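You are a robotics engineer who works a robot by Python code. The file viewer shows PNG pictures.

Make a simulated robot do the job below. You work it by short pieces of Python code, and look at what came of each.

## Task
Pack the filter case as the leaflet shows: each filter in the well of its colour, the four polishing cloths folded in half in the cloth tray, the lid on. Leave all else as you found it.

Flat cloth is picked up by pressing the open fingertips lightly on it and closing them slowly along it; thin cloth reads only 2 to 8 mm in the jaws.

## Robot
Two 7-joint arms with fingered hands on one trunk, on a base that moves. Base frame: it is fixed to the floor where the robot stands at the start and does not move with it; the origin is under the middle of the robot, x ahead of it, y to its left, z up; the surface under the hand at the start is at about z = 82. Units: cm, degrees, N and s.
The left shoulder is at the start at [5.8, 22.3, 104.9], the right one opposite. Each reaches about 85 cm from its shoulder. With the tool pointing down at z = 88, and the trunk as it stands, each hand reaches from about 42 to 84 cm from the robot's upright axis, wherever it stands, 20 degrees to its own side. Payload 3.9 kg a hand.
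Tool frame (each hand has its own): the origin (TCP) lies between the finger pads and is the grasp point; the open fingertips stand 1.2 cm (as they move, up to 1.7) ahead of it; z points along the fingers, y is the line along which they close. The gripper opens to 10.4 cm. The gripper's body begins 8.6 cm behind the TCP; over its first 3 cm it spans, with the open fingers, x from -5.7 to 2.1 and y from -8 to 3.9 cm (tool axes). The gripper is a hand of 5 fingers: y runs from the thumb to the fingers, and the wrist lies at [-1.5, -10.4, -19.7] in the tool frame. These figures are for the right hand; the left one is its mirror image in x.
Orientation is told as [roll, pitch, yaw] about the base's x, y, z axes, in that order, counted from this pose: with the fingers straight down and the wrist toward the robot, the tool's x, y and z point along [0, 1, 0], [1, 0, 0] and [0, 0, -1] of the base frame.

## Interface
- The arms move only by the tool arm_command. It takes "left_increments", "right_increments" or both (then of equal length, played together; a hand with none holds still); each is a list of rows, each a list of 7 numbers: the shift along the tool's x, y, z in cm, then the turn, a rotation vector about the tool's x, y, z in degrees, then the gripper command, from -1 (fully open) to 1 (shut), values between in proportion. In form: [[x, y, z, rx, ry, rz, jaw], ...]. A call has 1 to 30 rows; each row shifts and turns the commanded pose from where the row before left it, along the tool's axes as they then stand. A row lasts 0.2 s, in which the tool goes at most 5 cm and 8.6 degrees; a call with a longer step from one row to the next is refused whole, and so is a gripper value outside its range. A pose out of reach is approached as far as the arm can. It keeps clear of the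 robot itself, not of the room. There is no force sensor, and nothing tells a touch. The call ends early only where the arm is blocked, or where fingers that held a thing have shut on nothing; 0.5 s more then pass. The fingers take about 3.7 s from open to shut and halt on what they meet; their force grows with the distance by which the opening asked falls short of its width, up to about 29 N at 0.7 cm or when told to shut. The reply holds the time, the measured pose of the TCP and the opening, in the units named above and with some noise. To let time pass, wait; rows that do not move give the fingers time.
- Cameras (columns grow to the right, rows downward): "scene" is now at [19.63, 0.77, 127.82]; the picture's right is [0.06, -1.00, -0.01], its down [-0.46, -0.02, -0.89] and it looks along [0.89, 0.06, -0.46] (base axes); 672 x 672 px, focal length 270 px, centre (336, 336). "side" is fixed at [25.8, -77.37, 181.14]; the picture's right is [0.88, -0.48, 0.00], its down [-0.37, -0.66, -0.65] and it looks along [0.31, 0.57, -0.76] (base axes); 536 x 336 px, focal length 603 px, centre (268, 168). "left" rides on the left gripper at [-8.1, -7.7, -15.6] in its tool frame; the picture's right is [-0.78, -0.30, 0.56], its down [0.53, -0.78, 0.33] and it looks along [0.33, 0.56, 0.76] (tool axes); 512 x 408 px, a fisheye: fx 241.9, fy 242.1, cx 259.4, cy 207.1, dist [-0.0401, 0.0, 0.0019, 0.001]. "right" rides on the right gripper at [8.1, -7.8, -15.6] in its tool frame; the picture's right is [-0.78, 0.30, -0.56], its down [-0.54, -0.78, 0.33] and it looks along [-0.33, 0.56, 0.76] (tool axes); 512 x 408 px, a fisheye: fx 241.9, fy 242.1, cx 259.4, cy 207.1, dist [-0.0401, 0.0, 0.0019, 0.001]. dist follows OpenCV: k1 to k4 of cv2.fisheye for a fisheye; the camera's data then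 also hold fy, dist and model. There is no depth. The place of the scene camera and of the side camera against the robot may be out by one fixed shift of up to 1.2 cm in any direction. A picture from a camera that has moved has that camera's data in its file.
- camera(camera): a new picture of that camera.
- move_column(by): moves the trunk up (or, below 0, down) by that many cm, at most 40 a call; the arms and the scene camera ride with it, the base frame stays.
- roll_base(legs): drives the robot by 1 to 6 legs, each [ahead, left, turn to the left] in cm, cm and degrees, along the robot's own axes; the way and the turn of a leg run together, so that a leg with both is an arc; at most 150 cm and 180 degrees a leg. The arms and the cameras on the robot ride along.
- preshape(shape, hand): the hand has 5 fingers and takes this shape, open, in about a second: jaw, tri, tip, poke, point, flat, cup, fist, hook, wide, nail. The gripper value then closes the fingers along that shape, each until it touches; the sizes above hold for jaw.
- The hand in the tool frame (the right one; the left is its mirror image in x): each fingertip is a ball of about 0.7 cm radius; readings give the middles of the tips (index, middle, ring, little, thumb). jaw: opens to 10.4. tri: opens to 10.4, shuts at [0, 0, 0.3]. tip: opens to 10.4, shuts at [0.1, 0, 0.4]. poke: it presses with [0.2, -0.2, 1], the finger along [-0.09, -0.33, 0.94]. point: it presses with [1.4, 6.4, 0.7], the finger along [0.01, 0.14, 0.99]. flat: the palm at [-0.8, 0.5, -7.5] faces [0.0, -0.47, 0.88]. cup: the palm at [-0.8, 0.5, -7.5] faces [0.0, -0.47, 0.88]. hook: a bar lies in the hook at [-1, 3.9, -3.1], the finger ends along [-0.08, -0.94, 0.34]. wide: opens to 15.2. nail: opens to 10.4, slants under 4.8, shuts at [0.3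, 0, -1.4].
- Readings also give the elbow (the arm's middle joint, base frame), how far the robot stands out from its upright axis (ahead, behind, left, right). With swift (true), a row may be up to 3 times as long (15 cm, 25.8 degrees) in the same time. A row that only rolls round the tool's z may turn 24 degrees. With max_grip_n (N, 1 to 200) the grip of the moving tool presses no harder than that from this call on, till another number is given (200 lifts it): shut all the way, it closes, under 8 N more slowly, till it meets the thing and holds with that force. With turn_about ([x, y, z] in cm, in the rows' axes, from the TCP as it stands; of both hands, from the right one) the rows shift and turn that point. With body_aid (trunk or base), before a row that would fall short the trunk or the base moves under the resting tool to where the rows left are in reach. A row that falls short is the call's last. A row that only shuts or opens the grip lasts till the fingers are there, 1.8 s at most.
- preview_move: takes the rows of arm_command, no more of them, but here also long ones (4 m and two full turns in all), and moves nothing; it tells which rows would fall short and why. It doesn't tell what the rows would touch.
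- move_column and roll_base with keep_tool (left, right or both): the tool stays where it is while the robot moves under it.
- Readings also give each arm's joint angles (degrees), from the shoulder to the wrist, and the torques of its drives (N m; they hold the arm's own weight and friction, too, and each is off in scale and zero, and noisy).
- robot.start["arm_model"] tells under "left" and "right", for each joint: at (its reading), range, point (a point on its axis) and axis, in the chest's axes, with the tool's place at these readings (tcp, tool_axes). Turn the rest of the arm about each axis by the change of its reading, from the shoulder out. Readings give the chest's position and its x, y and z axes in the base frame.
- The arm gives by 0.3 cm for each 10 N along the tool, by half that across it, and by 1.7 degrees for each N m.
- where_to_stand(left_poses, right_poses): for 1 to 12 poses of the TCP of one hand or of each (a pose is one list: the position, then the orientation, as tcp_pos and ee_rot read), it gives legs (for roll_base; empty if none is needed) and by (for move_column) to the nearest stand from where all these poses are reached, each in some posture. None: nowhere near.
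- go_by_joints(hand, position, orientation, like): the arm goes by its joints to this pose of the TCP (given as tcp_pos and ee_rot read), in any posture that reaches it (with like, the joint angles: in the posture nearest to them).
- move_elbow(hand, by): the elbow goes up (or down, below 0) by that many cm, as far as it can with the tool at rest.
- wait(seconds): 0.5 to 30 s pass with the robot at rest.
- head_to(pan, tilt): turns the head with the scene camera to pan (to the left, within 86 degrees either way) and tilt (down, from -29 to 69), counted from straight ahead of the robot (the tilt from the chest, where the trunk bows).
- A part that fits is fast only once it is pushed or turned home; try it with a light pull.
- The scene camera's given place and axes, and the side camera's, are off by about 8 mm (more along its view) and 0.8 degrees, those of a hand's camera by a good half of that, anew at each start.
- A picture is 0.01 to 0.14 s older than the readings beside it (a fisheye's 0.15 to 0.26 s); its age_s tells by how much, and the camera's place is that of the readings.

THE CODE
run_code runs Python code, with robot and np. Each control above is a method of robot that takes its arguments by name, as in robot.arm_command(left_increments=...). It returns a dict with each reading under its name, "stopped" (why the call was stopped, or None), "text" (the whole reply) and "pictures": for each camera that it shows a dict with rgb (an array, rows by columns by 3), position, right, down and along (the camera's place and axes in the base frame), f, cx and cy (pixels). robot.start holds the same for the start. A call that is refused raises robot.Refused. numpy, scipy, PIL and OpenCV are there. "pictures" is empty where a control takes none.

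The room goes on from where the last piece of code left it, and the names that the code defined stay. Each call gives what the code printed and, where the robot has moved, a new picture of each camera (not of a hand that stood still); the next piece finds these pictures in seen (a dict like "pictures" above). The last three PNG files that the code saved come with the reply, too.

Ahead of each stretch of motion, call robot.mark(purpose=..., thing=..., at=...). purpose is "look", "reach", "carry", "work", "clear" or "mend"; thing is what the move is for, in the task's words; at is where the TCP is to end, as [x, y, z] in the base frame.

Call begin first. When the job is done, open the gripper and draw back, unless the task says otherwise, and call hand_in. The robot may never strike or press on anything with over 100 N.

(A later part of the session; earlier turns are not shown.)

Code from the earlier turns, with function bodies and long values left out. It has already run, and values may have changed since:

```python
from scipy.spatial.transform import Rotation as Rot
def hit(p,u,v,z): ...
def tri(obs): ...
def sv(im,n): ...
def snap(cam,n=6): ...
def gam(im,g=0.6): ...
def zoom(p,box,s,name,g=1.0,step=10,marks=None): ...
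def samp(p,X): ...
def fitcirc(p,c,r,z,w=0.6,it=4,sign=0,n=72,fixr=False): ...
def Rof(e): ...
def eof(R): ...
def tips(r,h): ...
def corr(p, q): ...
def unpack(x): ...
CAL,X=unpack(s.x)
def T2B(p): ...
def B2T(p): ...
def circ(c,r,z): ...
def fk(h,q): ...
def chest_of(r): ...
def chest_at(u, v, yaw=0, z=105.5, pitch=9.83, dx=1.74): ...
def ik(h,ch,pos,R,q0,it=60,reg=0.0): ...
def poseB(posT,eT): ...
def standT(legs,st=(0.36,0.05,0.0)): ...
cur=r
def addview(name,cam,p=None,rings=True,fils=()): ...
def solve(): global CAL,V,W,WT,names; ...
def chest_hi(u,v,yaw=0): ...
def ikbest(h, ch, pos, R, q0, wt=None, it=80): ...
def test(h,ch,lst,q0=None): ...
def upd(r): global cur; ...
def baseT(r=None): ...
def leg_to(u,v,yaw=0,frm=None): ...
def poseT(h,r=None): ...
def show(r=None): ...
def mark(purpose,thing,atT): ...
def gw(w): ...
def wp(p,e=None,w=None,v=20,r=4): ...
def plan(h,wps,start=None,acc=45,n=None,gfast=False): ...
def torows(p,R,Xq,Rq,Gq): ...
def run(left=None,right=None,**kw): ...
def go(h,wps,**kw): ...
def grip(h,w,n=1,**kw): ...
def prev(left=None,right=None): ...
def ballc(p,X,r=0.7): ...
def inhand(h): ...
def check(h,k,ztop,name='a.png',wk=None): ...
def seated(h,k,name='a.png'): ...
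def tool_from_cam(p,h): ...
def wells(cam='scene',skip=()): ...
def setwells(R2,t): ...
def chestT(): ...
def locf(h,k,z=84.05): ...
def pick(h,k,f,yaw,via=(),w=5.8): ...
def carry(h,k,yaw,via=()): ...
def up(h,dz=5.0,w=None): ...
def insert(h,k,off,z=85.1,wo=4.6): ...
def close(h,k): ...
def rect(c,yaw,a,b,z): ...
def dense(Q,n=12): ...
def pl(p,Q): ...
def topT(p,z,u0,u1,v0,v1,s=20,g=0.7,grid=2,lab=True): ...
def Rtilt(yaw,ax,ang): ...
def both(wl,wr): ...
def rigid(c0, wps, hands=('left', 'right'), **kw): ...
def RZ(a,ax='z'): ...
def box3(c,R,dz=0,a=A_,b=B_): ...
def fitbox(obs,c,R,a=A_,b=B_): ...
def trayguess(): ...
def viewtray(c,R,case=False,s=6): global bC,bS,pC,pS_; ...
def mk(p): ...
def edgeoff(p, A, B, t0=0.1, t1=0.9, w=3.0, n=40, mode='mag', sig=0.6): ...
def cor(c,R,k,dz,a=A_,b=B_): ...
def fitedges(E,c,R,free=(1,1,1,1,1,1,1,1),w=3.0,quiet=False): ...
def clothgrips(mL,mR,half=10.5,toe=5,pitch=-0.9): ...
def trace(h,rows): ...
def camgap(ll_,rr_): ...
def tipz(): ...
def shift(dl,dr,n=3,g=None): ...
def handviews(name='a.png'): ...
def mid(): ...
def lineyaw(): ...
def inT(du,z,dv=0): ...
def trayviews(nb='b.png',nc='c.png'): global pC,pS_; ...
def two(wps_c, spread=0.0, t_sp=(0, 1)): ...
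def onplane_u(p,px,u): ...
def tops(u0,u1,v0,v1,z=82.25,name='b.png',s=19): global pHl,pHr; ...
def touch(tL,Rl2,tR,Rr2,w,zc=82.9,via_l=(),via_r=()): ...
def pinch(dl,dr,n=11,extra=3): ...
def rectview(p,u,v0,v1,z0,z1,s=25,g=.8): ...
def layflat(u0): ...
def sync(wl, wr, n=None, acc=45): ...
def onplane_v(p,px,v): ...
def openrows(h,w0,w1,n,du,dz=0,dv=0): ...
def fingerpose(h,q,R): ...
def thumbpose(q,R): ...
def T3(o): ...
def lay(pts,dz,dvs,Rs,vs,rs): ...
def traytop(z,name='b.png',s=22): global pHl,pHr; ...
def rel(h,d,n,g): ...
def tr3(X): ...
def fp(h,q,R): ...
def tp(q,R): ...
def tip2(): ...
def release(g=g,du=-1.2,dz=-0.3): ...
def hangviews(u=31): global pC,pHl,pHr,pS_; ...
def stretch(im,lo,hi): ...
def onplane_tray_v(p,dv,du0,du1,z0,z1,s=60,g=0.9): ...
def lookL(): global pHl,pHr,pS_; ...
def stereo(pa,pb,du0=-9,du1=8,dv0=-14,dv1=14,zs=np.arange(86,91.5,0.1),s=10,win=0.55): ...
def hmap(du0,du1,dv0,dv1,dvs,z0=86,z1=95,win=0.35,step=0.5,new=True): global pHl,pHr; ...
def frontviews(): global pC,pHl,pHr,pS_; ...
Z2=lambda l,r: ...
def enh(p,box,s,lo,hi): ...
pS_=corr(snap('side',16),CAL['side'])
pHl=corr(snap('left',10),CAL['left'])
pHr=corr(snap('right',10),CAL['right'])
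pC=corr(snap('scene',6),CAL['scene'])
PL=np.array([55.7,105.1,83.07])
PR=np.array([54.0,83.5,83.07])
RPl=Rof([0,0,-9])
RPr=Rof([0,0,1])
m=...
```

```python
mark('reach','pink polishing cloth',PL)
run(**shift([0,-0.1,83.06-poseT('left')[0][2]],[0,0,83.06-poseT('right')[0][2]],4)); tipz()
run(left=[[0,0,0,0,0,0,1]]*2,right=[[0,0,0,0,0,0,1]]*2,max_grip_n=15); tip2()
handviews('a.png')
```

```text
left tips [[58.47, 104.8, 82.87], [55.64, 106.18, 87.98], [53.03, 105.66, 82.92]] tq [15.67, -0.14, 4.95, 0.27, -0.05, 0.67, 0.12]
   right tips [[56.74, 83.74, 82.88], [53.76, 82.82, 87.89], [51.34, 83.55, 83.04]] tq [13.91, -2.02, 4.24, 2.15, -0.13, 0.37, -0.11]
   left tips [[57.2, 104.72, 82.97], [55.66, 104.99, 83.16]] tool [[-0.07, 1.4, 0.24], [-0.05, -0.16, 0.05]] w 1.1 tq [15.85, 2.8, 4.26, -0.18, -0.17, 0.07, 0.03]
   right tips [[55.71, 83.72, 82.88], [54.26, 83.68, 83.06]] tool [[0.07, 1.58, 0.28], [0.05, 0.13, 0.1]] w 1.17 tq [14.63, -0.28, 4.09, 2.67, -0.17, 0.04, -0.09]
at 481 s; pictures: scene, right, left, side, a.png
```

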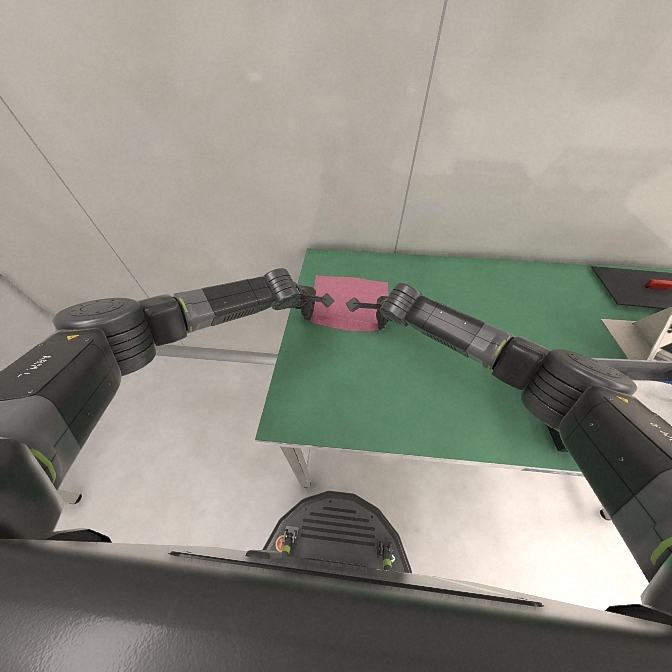

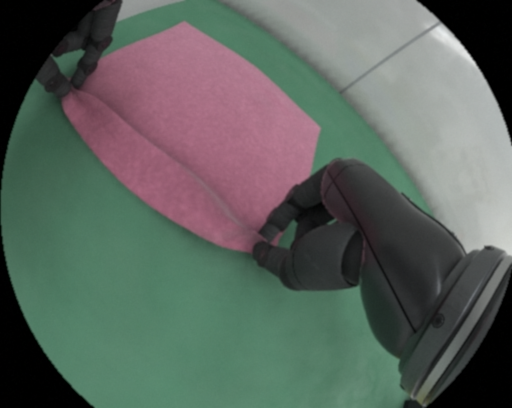

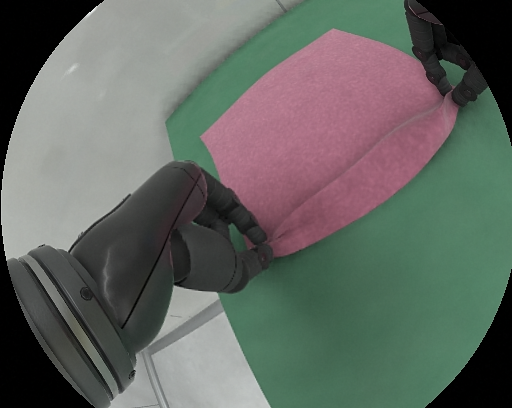

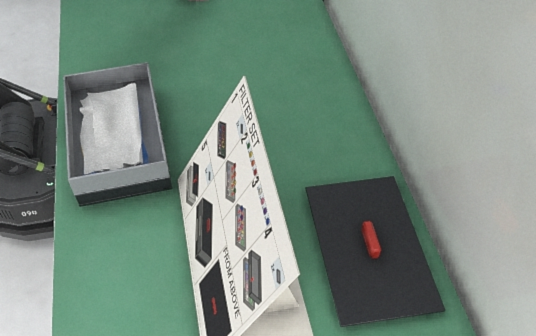

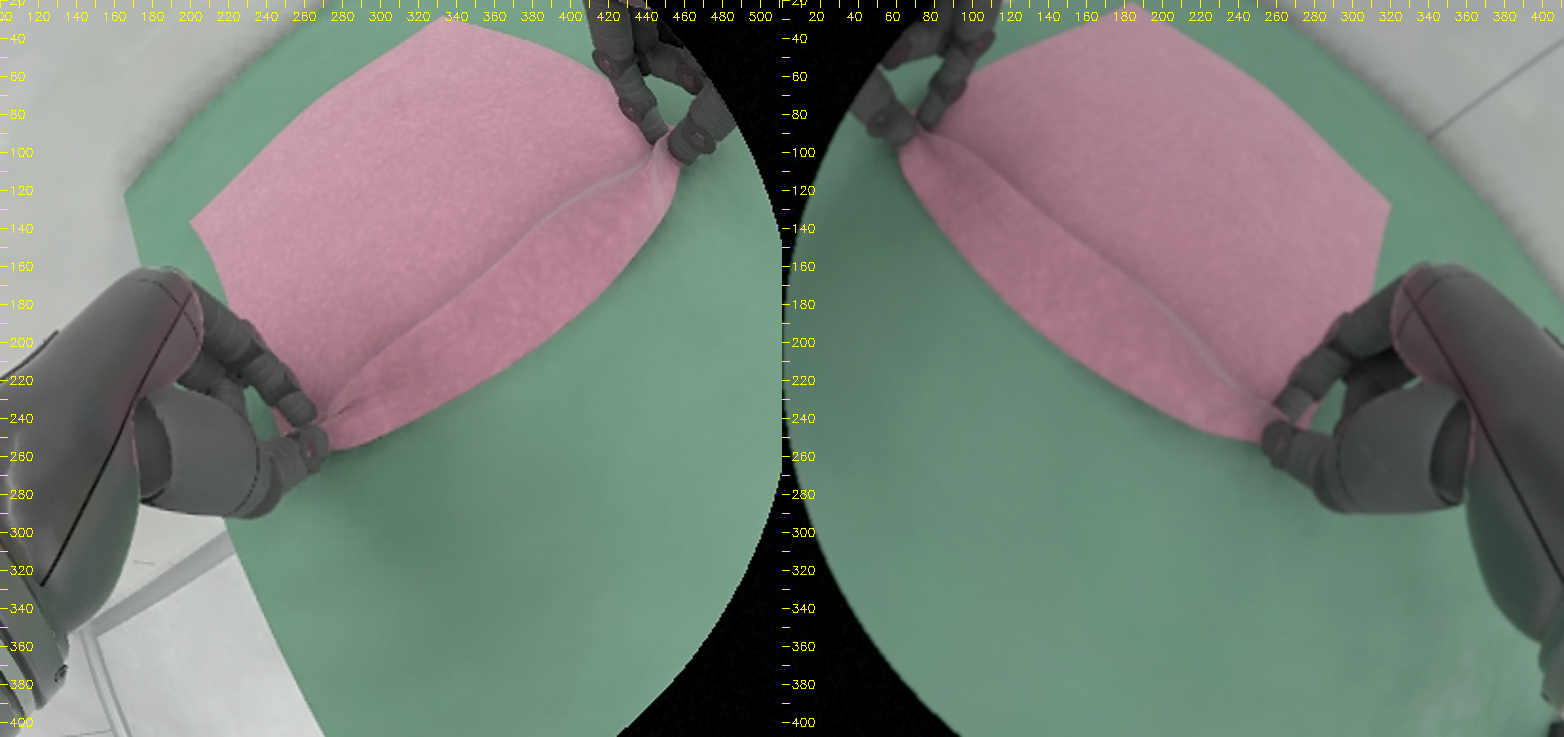

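```python
mark('carry','pink polishing cloth',poseT('left')[0]+[0.5,0,6])
m=two([wp(mid()+[0,0,1.2],v=3,r=0.5),wp(mid()+[0.6,0,6],v=8)])
run(**m); show(); tip2(); handviews('a.png')
```

```text
t 482.6 base [-5.8  91.62 -0.6 ] chest z 124.88
  left [ 56.29 105.2   89.03] [-0.1  0.1 -8.9] w 1.08 tip q [71.0, 29.6, -87.3, 73.2, 48.4, -50.8, 48.6] elb [ 24. 128. 115.]
  right [54.7  83.66 89.11] [0.  0.1 1. ] w 1.16 tip q [64.1, 19.6, -76.3, 73.5, 34.6, -64.6, 57.8] elb [ 24.  60. 112.]
   left tips [[57.66, 104.91, 88.79], [56.12, 105.17, 88.98]] tool [[-0.07, 1.4, 0.24], [-0.05, -0.16, 0.05]] w 1.08 tq [18.04, 0.61, 5.99, -1.01, -0.29, 0.62, -0.03]
   right tips [[56.28, 83.75, 88.83], [54.84, 83.63, 89.04]] tool [[0.07, 1.58, 0.28], [-0.03, 0.14, 0.07]] w 1.16 tq [16.6, -1.45, 5.42, 2.18, -0.44, 0.46, -0.05]
at 483 s; pictures: scene, right, left, side, a.png
```

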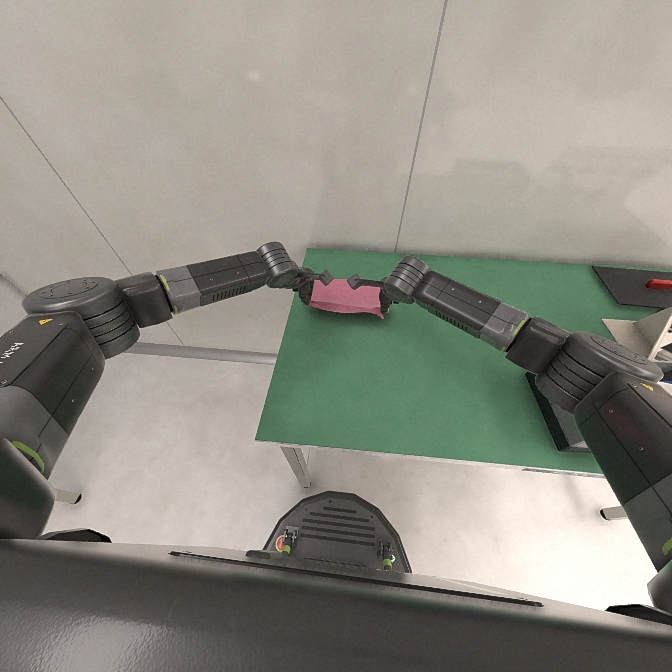

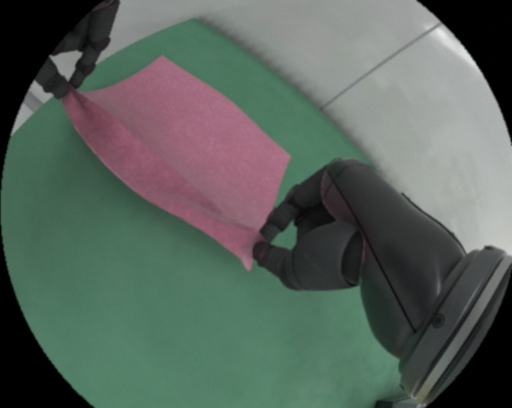

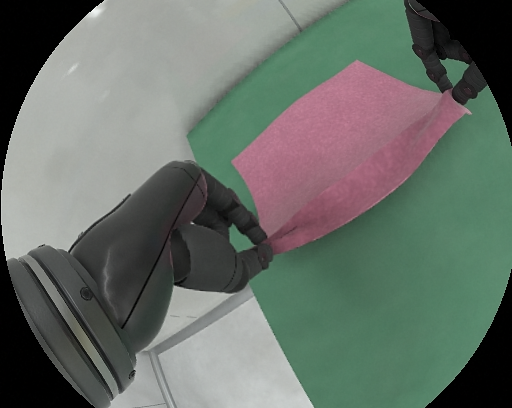

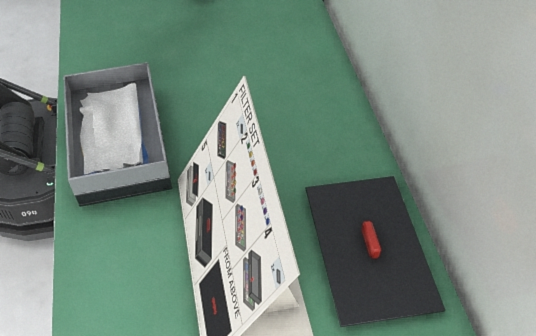

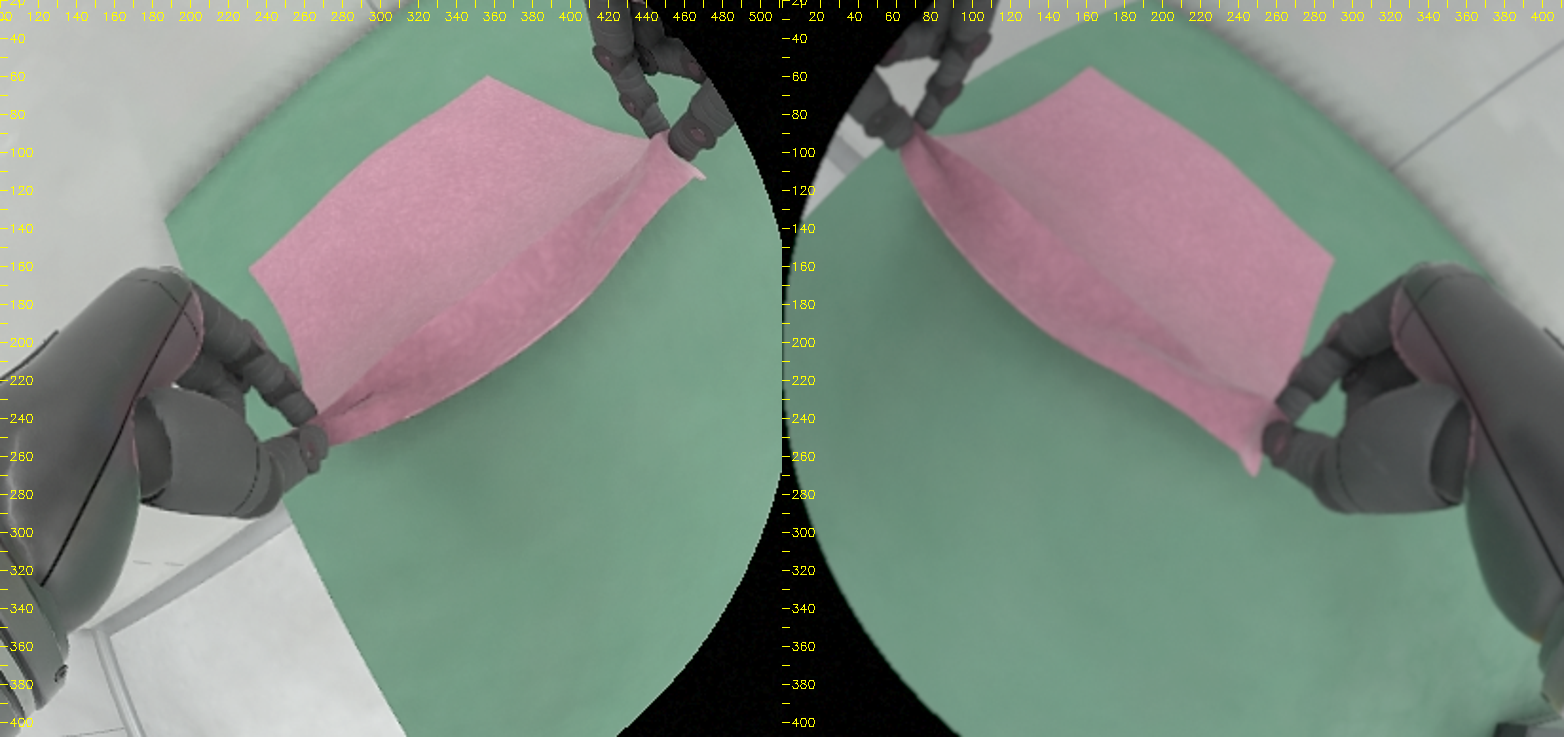

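```python
b=baseT(); Rb=Rot.from_euler('z',b[2],degrees=True).as_matrix()
def relB(a,l,z): return np.r_[b[:2],0]+Rb@[a,l,0]+[0,0,z]
yw=b[2]+2.6; ev=np.array([-np.sin(np.radians(yw)),np.cos(np.radians(yw)),0]); c1=relB(41.8,-0.6,115)
l0,r0=poseT('left')[0],poseT('right')[0]; hw=np.linalg.norm(l0-r0)/2; print(hw)
Wl=[wp(l0+[-1,-0.3,13],v=20,r=6),wp(c1+ev*hw+[3,0,-0.5],Rof([0,0,yw-5]),v=20,r=3),wp(c1+ev*hw,v=12)]
Wr=[wp(r0+[-1,-0.3,13],v=20,r=6),wp(c1-ev*hw+[3,0,-0.5],Rof([0,0,yw+5]),v=20,r=3),wp(c1-ev*hw,v=12)]
m=sync(Wl,Wr); print(len(m['left']),camgap(m['left'],m['right']).min())
d=[np.linalg.norm(a[0]-b_[0]) for a,b_ in zip(trace('left',m['left']),trace('right',m['right']))]; print(np.round(d,2)); prev(**m)
```

```text
10.801280016738753
12 6.3
[21.6  21.6  21.6  21.6  21.59 21.58 21.57 21.57 21.59 21.6  21.6  21.6 ]
every row is in reach
left fingertips at the last pose, as now bent (base frame): [[65.2, 85.8, 114.7], [64.0, 87.2, 120.8], [64.3, 88.9, 121.5], [64.6, 90.0, 122.0], [63.8, 86.3, 114.8]]
right fingertips at the last pose, as now bent (base frame): [[59.8, 65.3, 114.6], [57.9, 64.8, 120.8], [57.3, 63.2, 121.5], [57.0, 62.0, 122.0], [58.3, 65.5, 114.8]]
at 483 s; pictures: scene, side
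```

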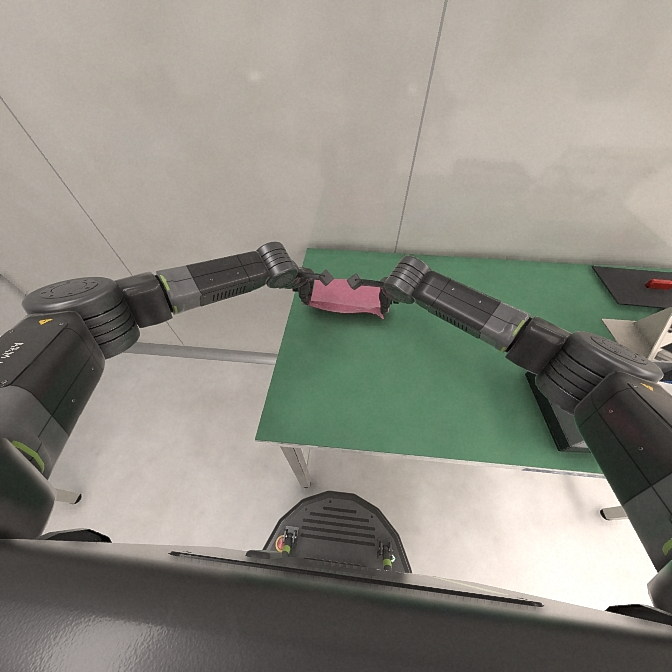

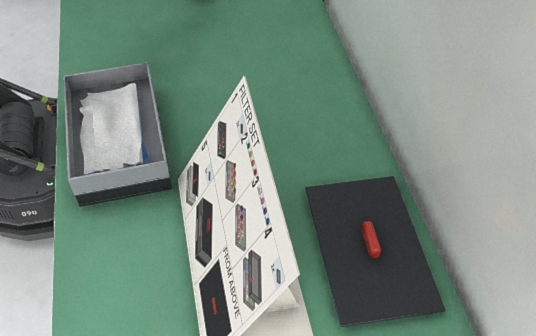

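```python
mark('carry','pink polishing cloth',inT(-5,115,10.8))
run(**m); show()
assert abs(poseT('left')[0][2]-115)<0.6 and abs(poseT('right')[0][2]-115)<0.6
upd(robot.roll_base(legs=[leg_to(-13.3,31.0,0)])); show(); tip2(); hangviews(29)
```

```text
t 486.6 base [-5.8  91.62 -0.6 ] chest z 125.03
  left [ 35.57 101.33 114.97] [-0.1  0.  -3.1] w 1.08 tip q [95.0, 39.4, -75.0, 125.3, 66.5, -97.1, 78.8] elb [ 22. 133. 128.]
  right [ 36.26  79.83 114.95] [0.1 0.  6.8] w 1.16 tip q [82.0, 38.5, -60.2, 124.1, 61.7, -102.2, 66.4] elb [ 22.  50. 122.]
t 490.8 base [-13.17  30.9   -0.1 ] chest z 125.03
  left [ 28.1   41.46 114.94] [-0.2  0.1 -2.4] w 1.08 tip q [95.0, 39.5, -74.9, 125.3, 66.5, -97.0, 78.7] elb [ 14.  73. 128.]
  right [ 28.98  19.94 114.9 ] [0.  0.  7.6] w 1.16 tip q [81.9, 38.5, -60.3, 124.2, 61.6, -102.1, 66.4] elb [ 15. -10. 122.]
   left tips [[29.49, 41.33, 114.7], [27.93, 41.42, 114.89]] tool [[-0.07, 1.4, 0.24], [-0.05, -0.16, 0.05]] w 1.08 tq [14.68, -0.64, 5.79, -2.25, -0.55, 0.28, 0.15]
   right tips [[30.54, 20.22, 114.62], [29.12, 19.93, 114.83]] tool [[0.07, 1.58, 0.28], [-0.03, 0.14, 0.07]] w 1.16 tq [12.93, 0.5, 5.9, -0.36, -0.57, 0.17, -0.04]
at 491 s; pictures: scene, right, left, side, a.png, c.png, b.png
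```

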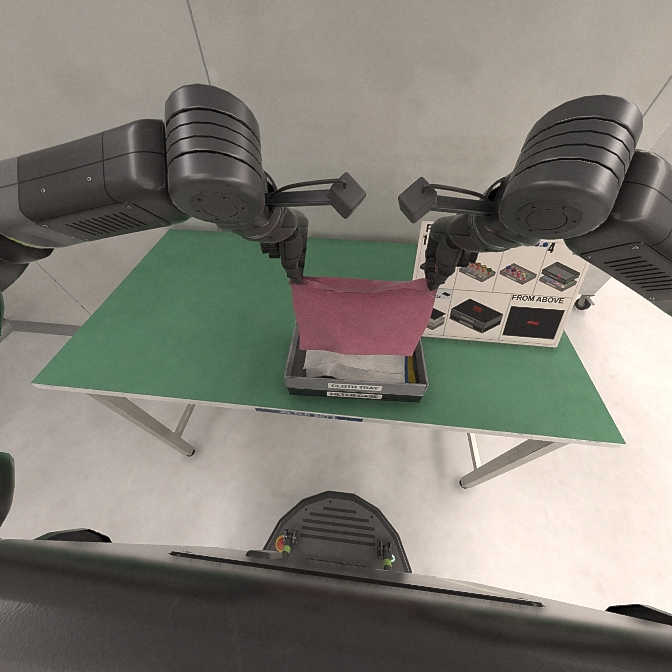

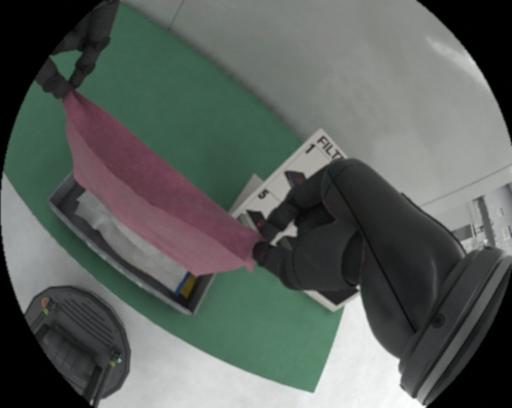

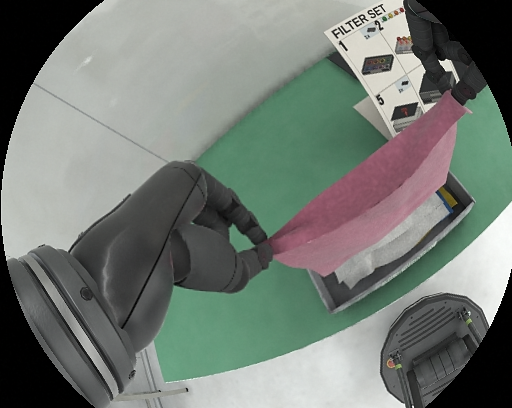

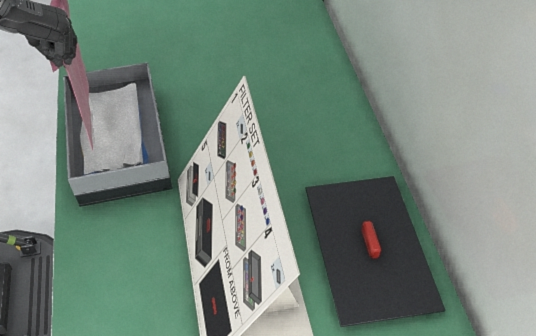

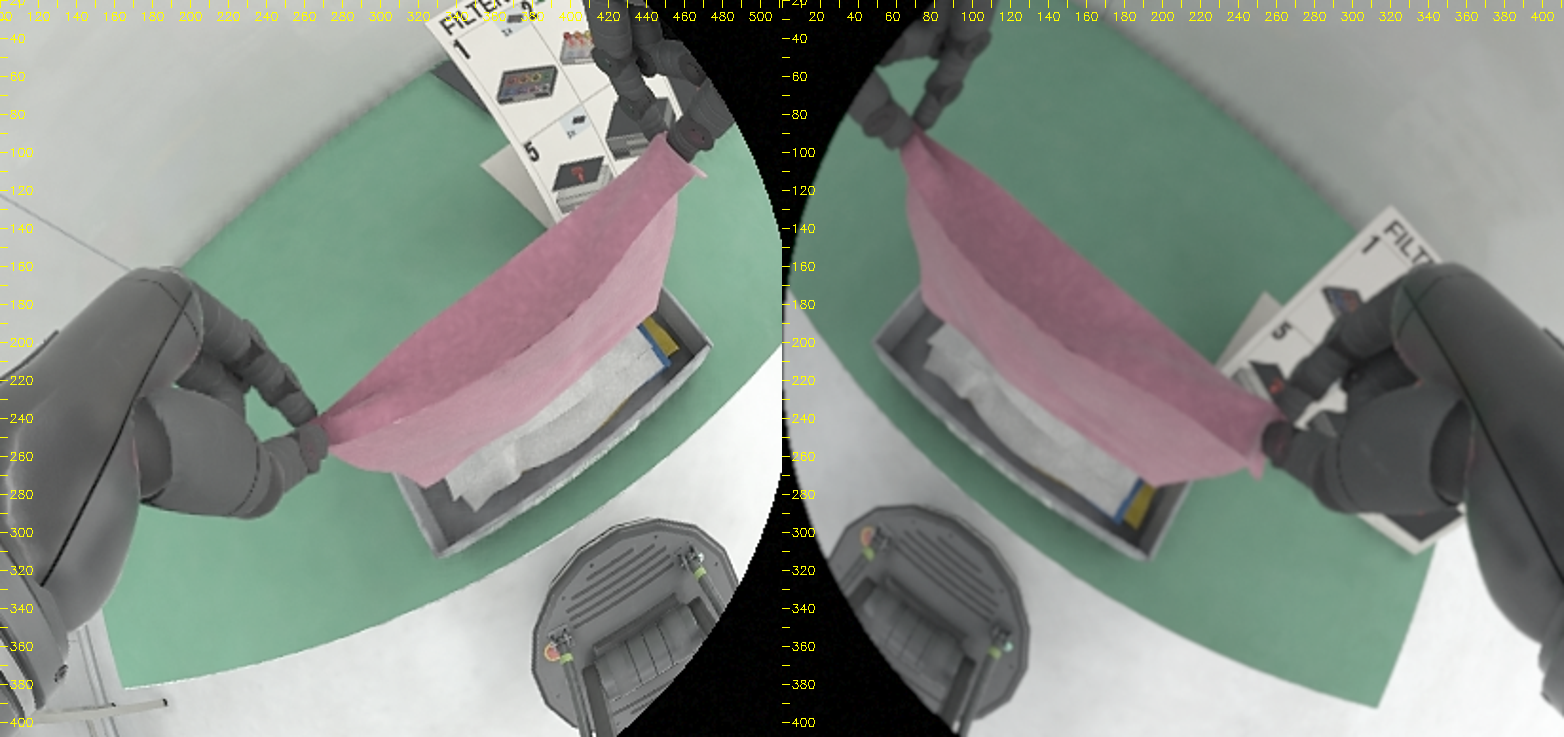

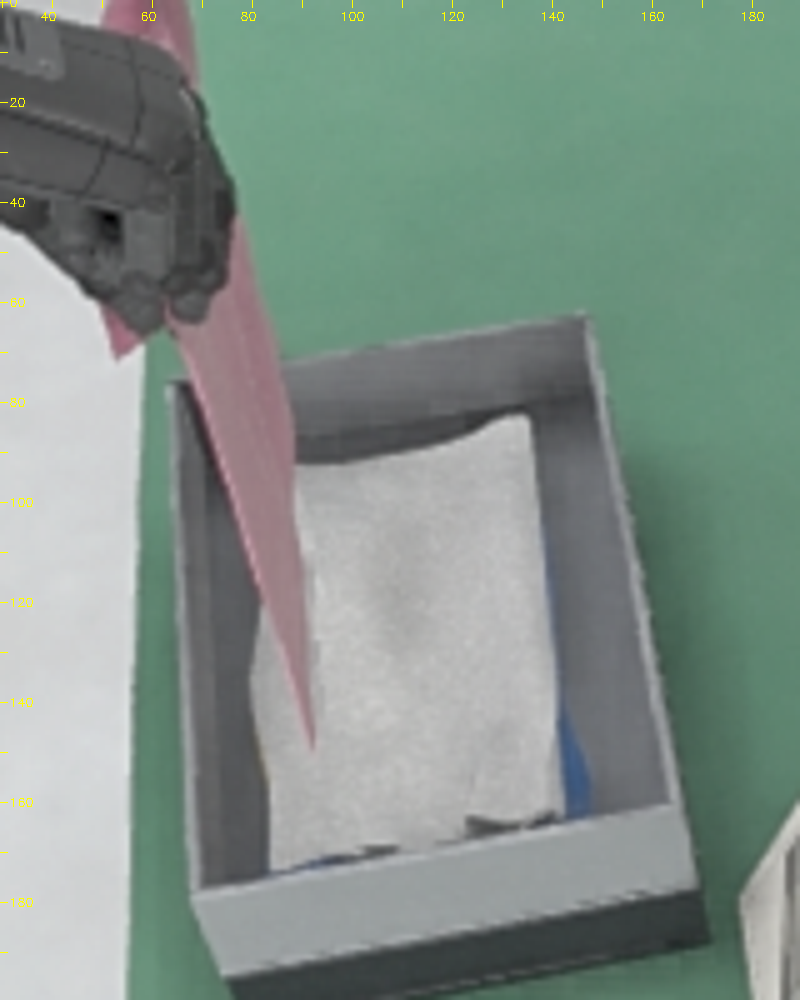

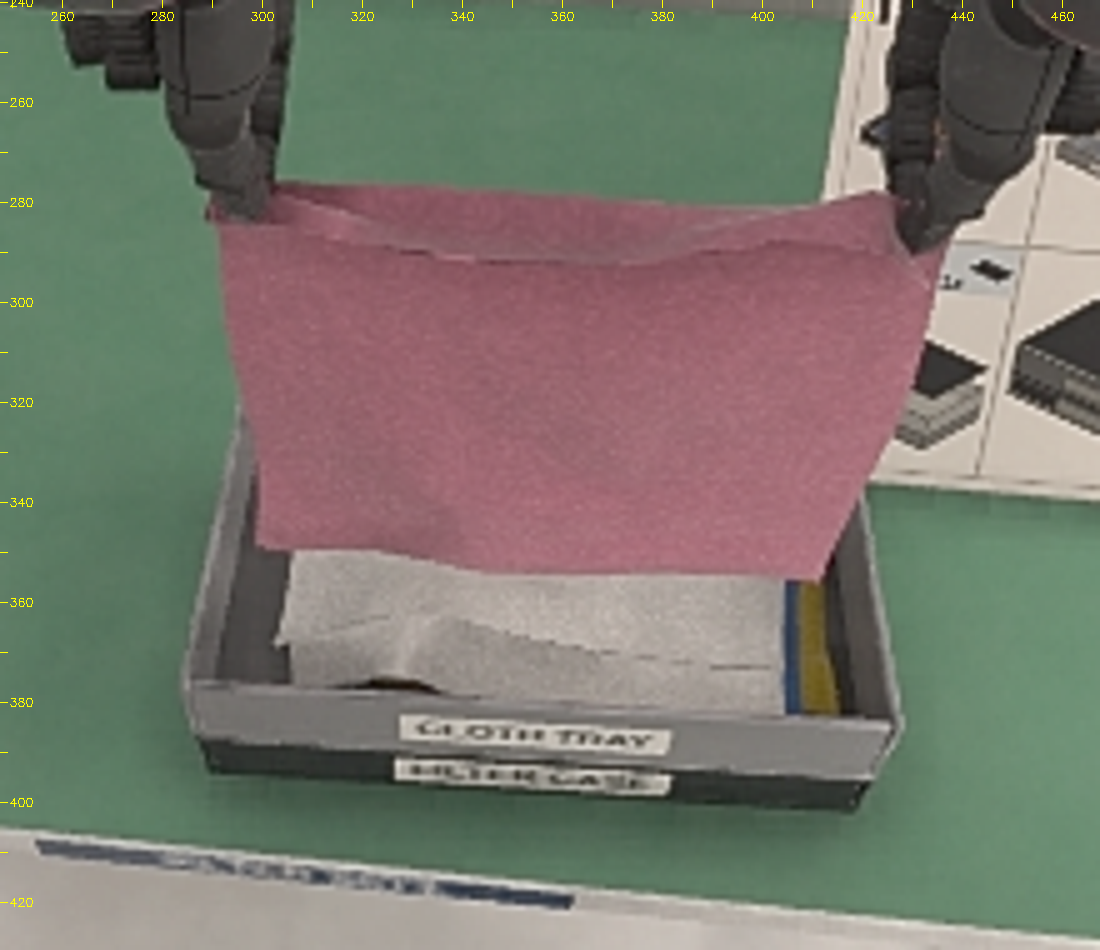

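```python
T3([(pC,299,349),(pHl,324,276.5),(pHr,75,178)])
T3([(pC,411.5,355.5),(pS_,92.3,150),(pHl,445.5,183),(pHr,197,276)])
T3([(pC,433,297),(pS_,53,71.5),(pHl,471,112),(pHr,250,272)])
print(tr3(B2T(tips(cur,'left')))[[0,4]],tr3(B2T(tips(cur,'right')))[[0,4]]); print(tr3(poseT('left')[0]),tr3(poseT('right')[0]))
sv(np.hstack([zoom(pHl,(235,205,315,285),9,None,0.8),zoom(pHr,(215,205,295,285),9,None,0.8)]),'a.png')
sv(np.hstack([zoom(pHr,(40,60,120,140),9,None,0.8),zoom(pHl,(410,60,490,140),9,None,0.8)]),'b.png')
```

```text
[29.21 43.25 93.56] tray [-3.91 12.83 93.56] [[0.5, 0.3], [-0.5, -0.4], [-0.6, -0.1]]
[30.05 18.33 93.82] tray [ -4.21 -12.11  93.82] [[0.6, -0.1], [-0.7, 0.5], [-0.4, -1.0], [-1.4, -0.7]]
[ 27.83  19.43 113.25] tray [ -6.37 -10.91 113.25] [[0.7, 0.3], [-0.3, -0.0], [0.2, -0.2], [-0.9, -1.8]]
[[ -3.72  10.89 114.7 ]
 [ -5.27  11.05 114.89]] [[ -3.63 -10.25 114.62]
 [ -5.06 -10.47 114.83]]
[[ -5.11  11.09 114.94]] [[ -5.2  -10.45 114.9 ]]
at 491 s; pictures: a.png, b.png
```

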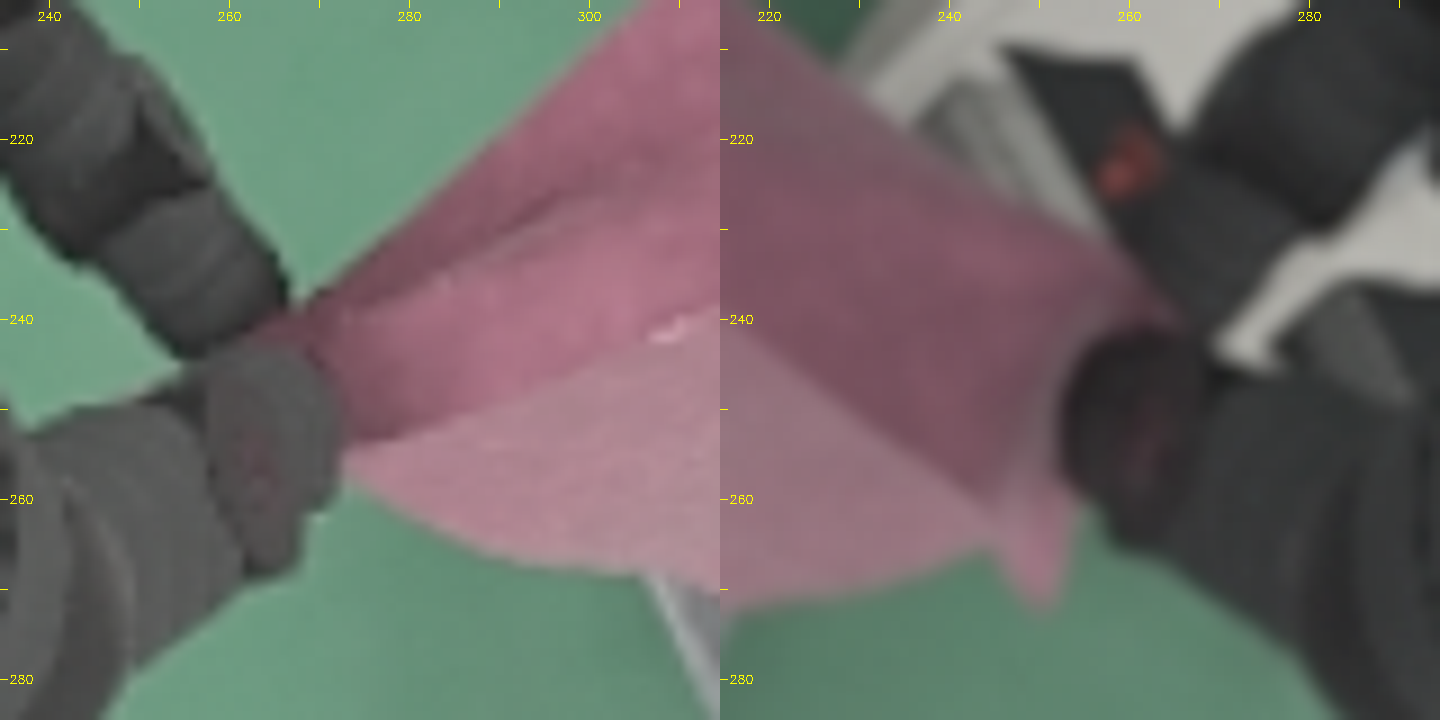

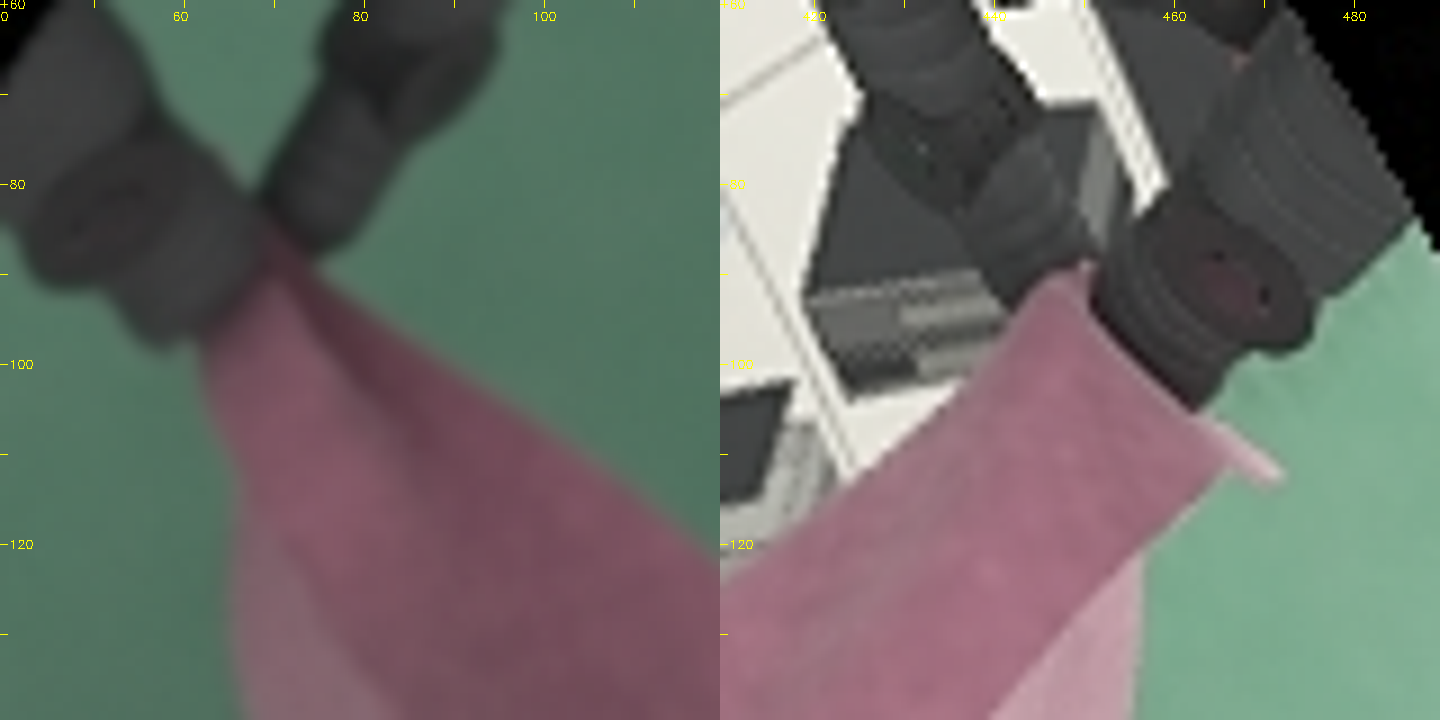

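```python
OFFP={'left':np.array([0.62,-0.1]),'right':np.array([0.85,0.1])}; DV={'left':10.6,'right':-10.7}; DZ={'left':0.6,'right':0}
RS={'left':Rof([0,0,-2.4]),'right':Rof([0,0,7.6])}
ztd=107.5
pts=[(-6.9,ztd+2.5),(-7.1,ztd+0.1),(-3.9,ztd-1.6),(0.5,ztd-6.0),(5.6,ztd-11.4)]
m=lay(pts,DZ,DV,RS,[8,4,6,9,8],[1,0.5,1,2,0]); print(len(m['left']),camgap(m['left'],m['right']).min()); prev(**m)
mark('carry','pink polishing cloth into the cloth tray',inT(5.0,96.7,10.7))
run(**m); show(); traytop(87.2,'b.png'); trayviews('a.png','c.png')
```

```text
19 6.2
every row is in reach
left fingertips at the last pose, as now bent (base frame): [[50.0, 27.8, 96.4], [48.8, 29.2, 102.6], [49.1, 30.9, 103.3], [49.4, 32.0, 103.8], [48.6, 28.3, 96.6]]
right fingertips at the last pose, as now bent (base frame): [[44.7, 7.4, 95.8], [42.8, 6.8, 102.0], [42.2, 5.2, 102.7], [41.9, 4.0, 103.2], [43.2, 7.6, 96.0]]
t 495.9 base [-13.16  30.88  -0.1 ] chest z 125.04
  left [38.17 41.43 96.69] [ 0.1 -0.2 -2.5] w 1.08 tip q [77.1, 36.0, -88.9, 105.1, 42.4, -73.3, 73.4] elb [ 15.  71. 119.]
  right [38.96 19.94 96.07] [0.  0.  7.5] w 1.16 tip q [64.1, 35.7, -72.5, 103.0, 39.0, -75.2, 58.0] elb [ 13.  -9. 113.]
at 496 s; pictures: scene, right, left, side, b.png, a.png, c.png
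```

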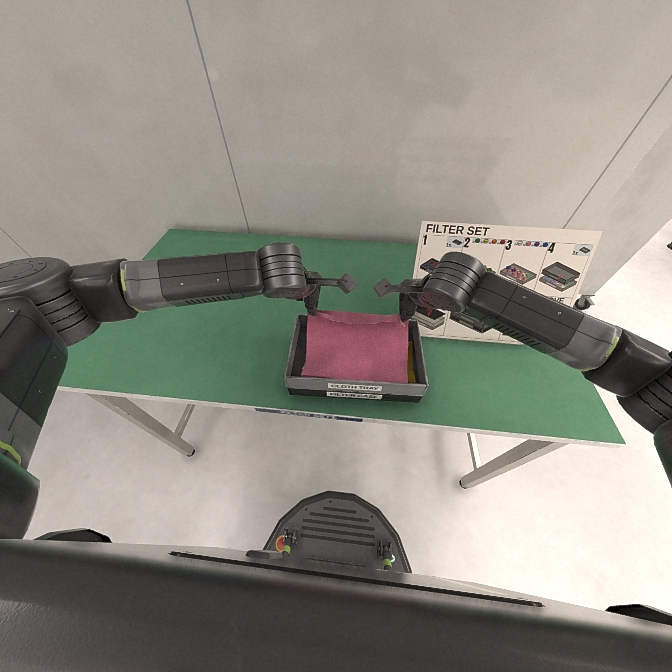

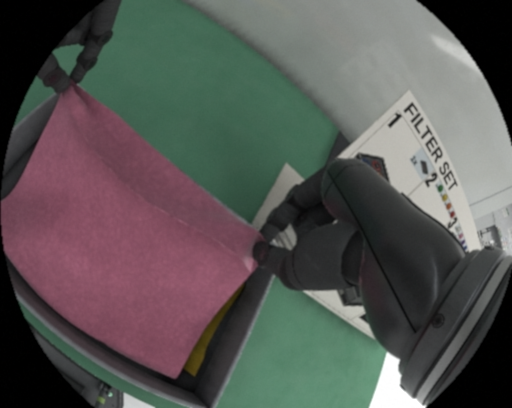

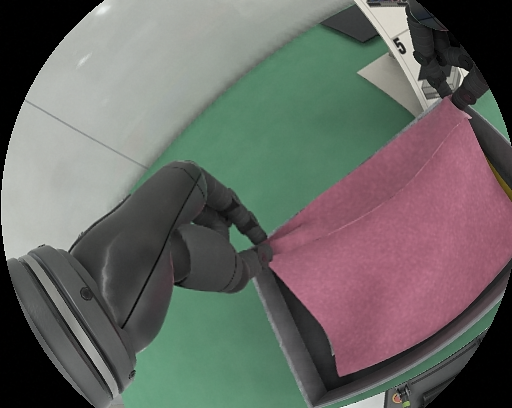

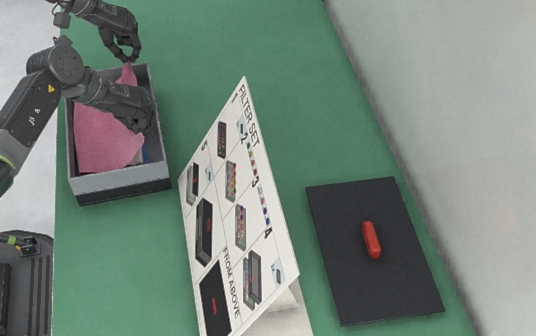

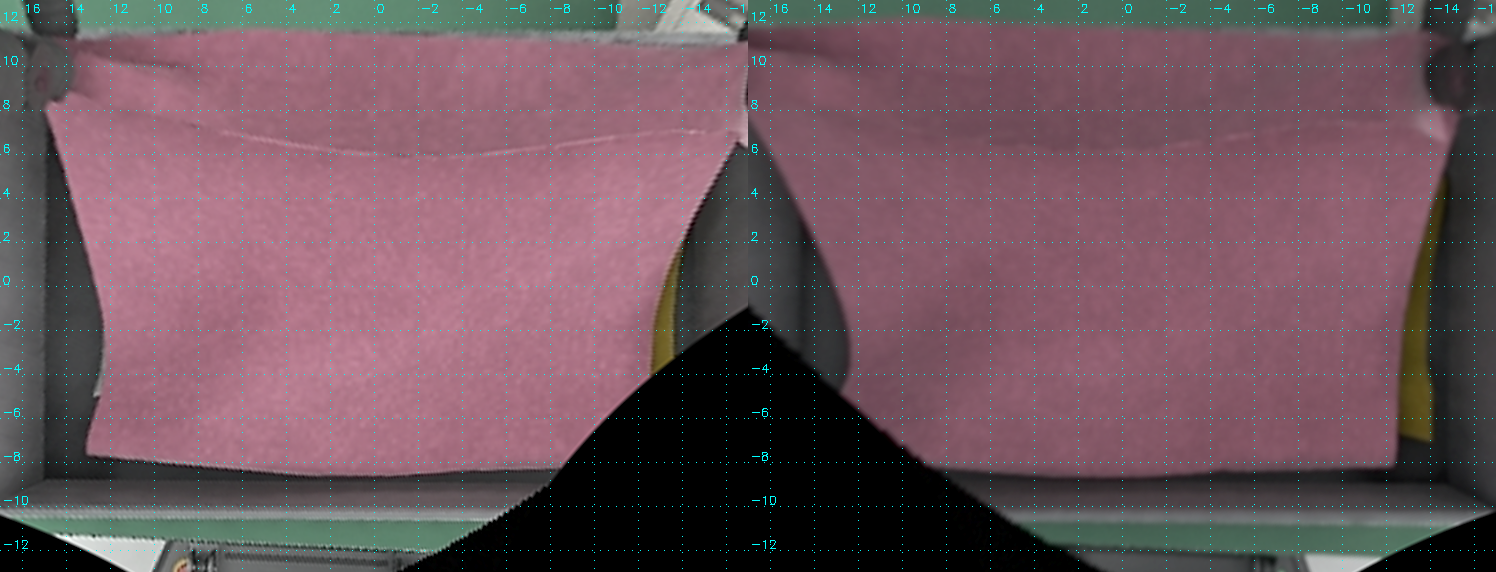

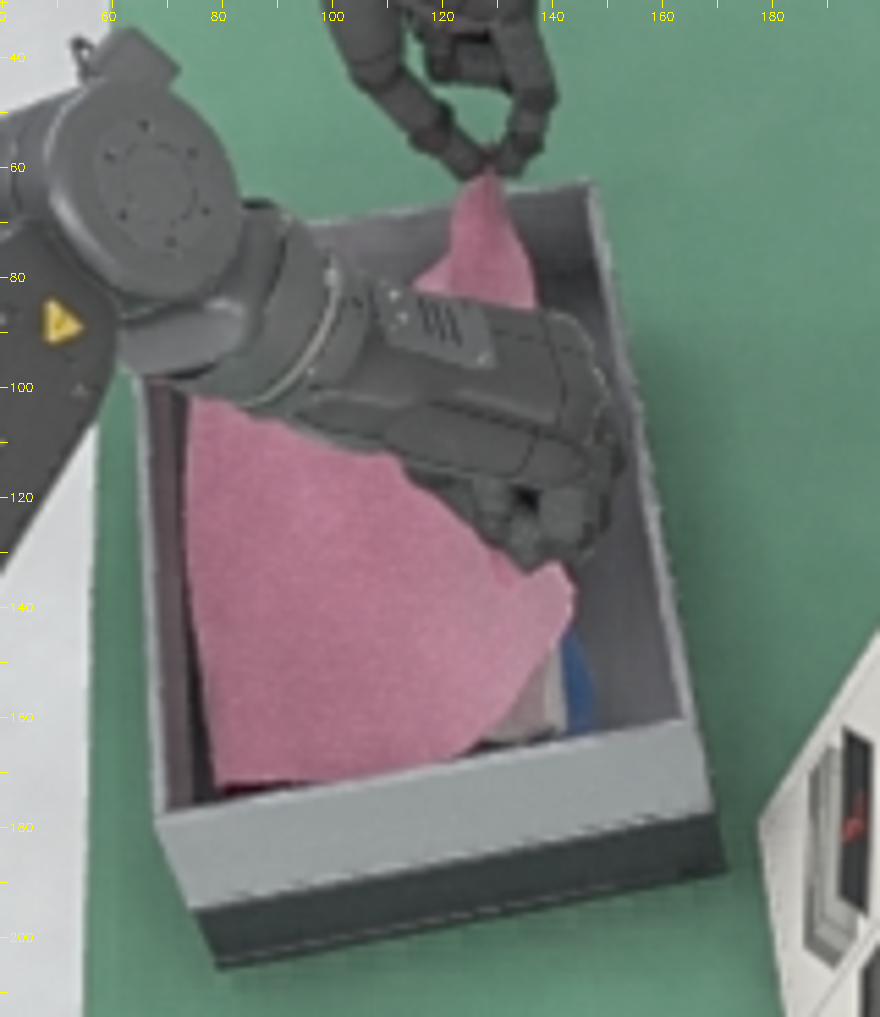

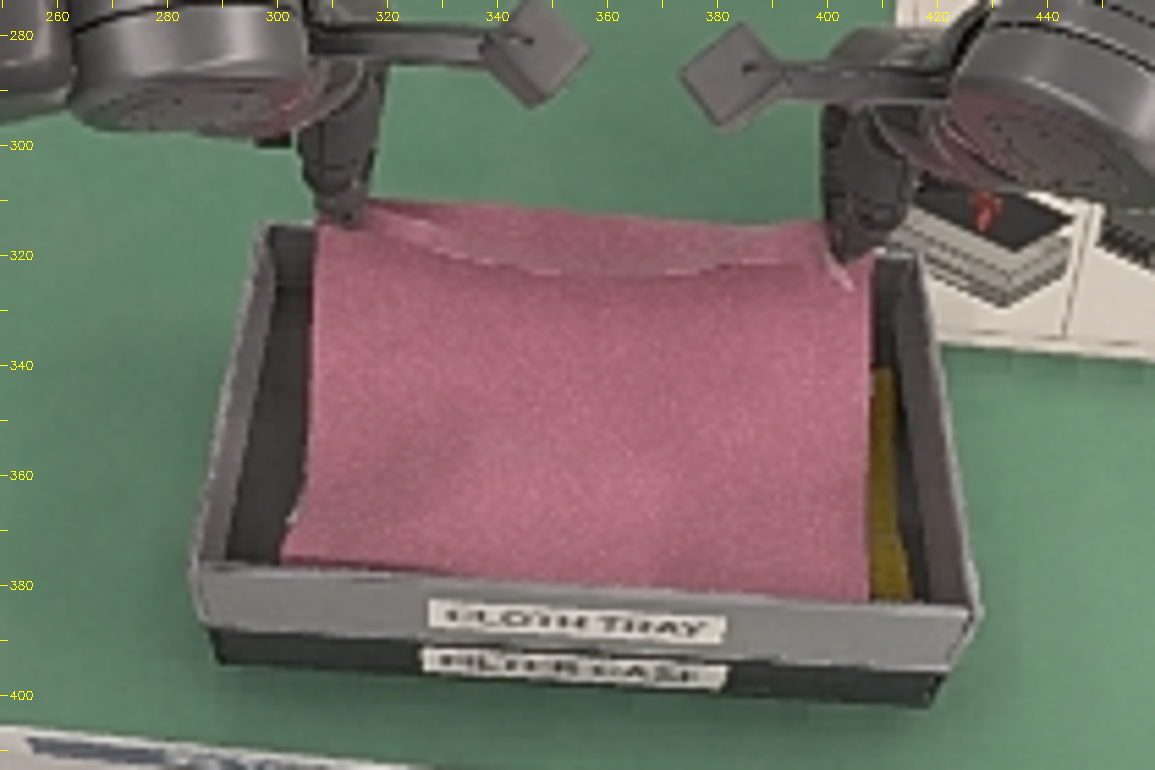

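```python
pts=[(4.6,94.3),(0.2,92.8),(-4.5,90.6),(-3.9,88.9)]
m=lay(pts,DZ,DV,RS,[6,8,7,4],[1,2,0.6,0]); print(len(m['left']),camgap(m['left'],m['right']).min())
mark('work','pink polishing cloth: fold in half',inT(-4.5,89.5,10.7))
run(**m); show(); traytop(87.6,'b.png'); trayviews('a.png','c.png')
```

```text
11 6.2
t 499.4 base [-13.16  30.88  -0.1 ] chest z 124.99
  left [28.66 41.15 89.58] [-0.   0.3 -2.5] w 1.08 tip q [66.7, 39.3, -94.4, 119.1, 27.5, -77.8, 86.3] elb [ 12.  72. 114.]
  right [29.44 19.61 88.96] [0.  0.  7.5] w 1.16 tip q [52.4, 41.7, -77.9, 117.9, 24.7, -75.9, 69.8] elb [  9. -12. 110.]
at 500 s; pictures: scene, right, left, side, b.png, a.png, c.png
```

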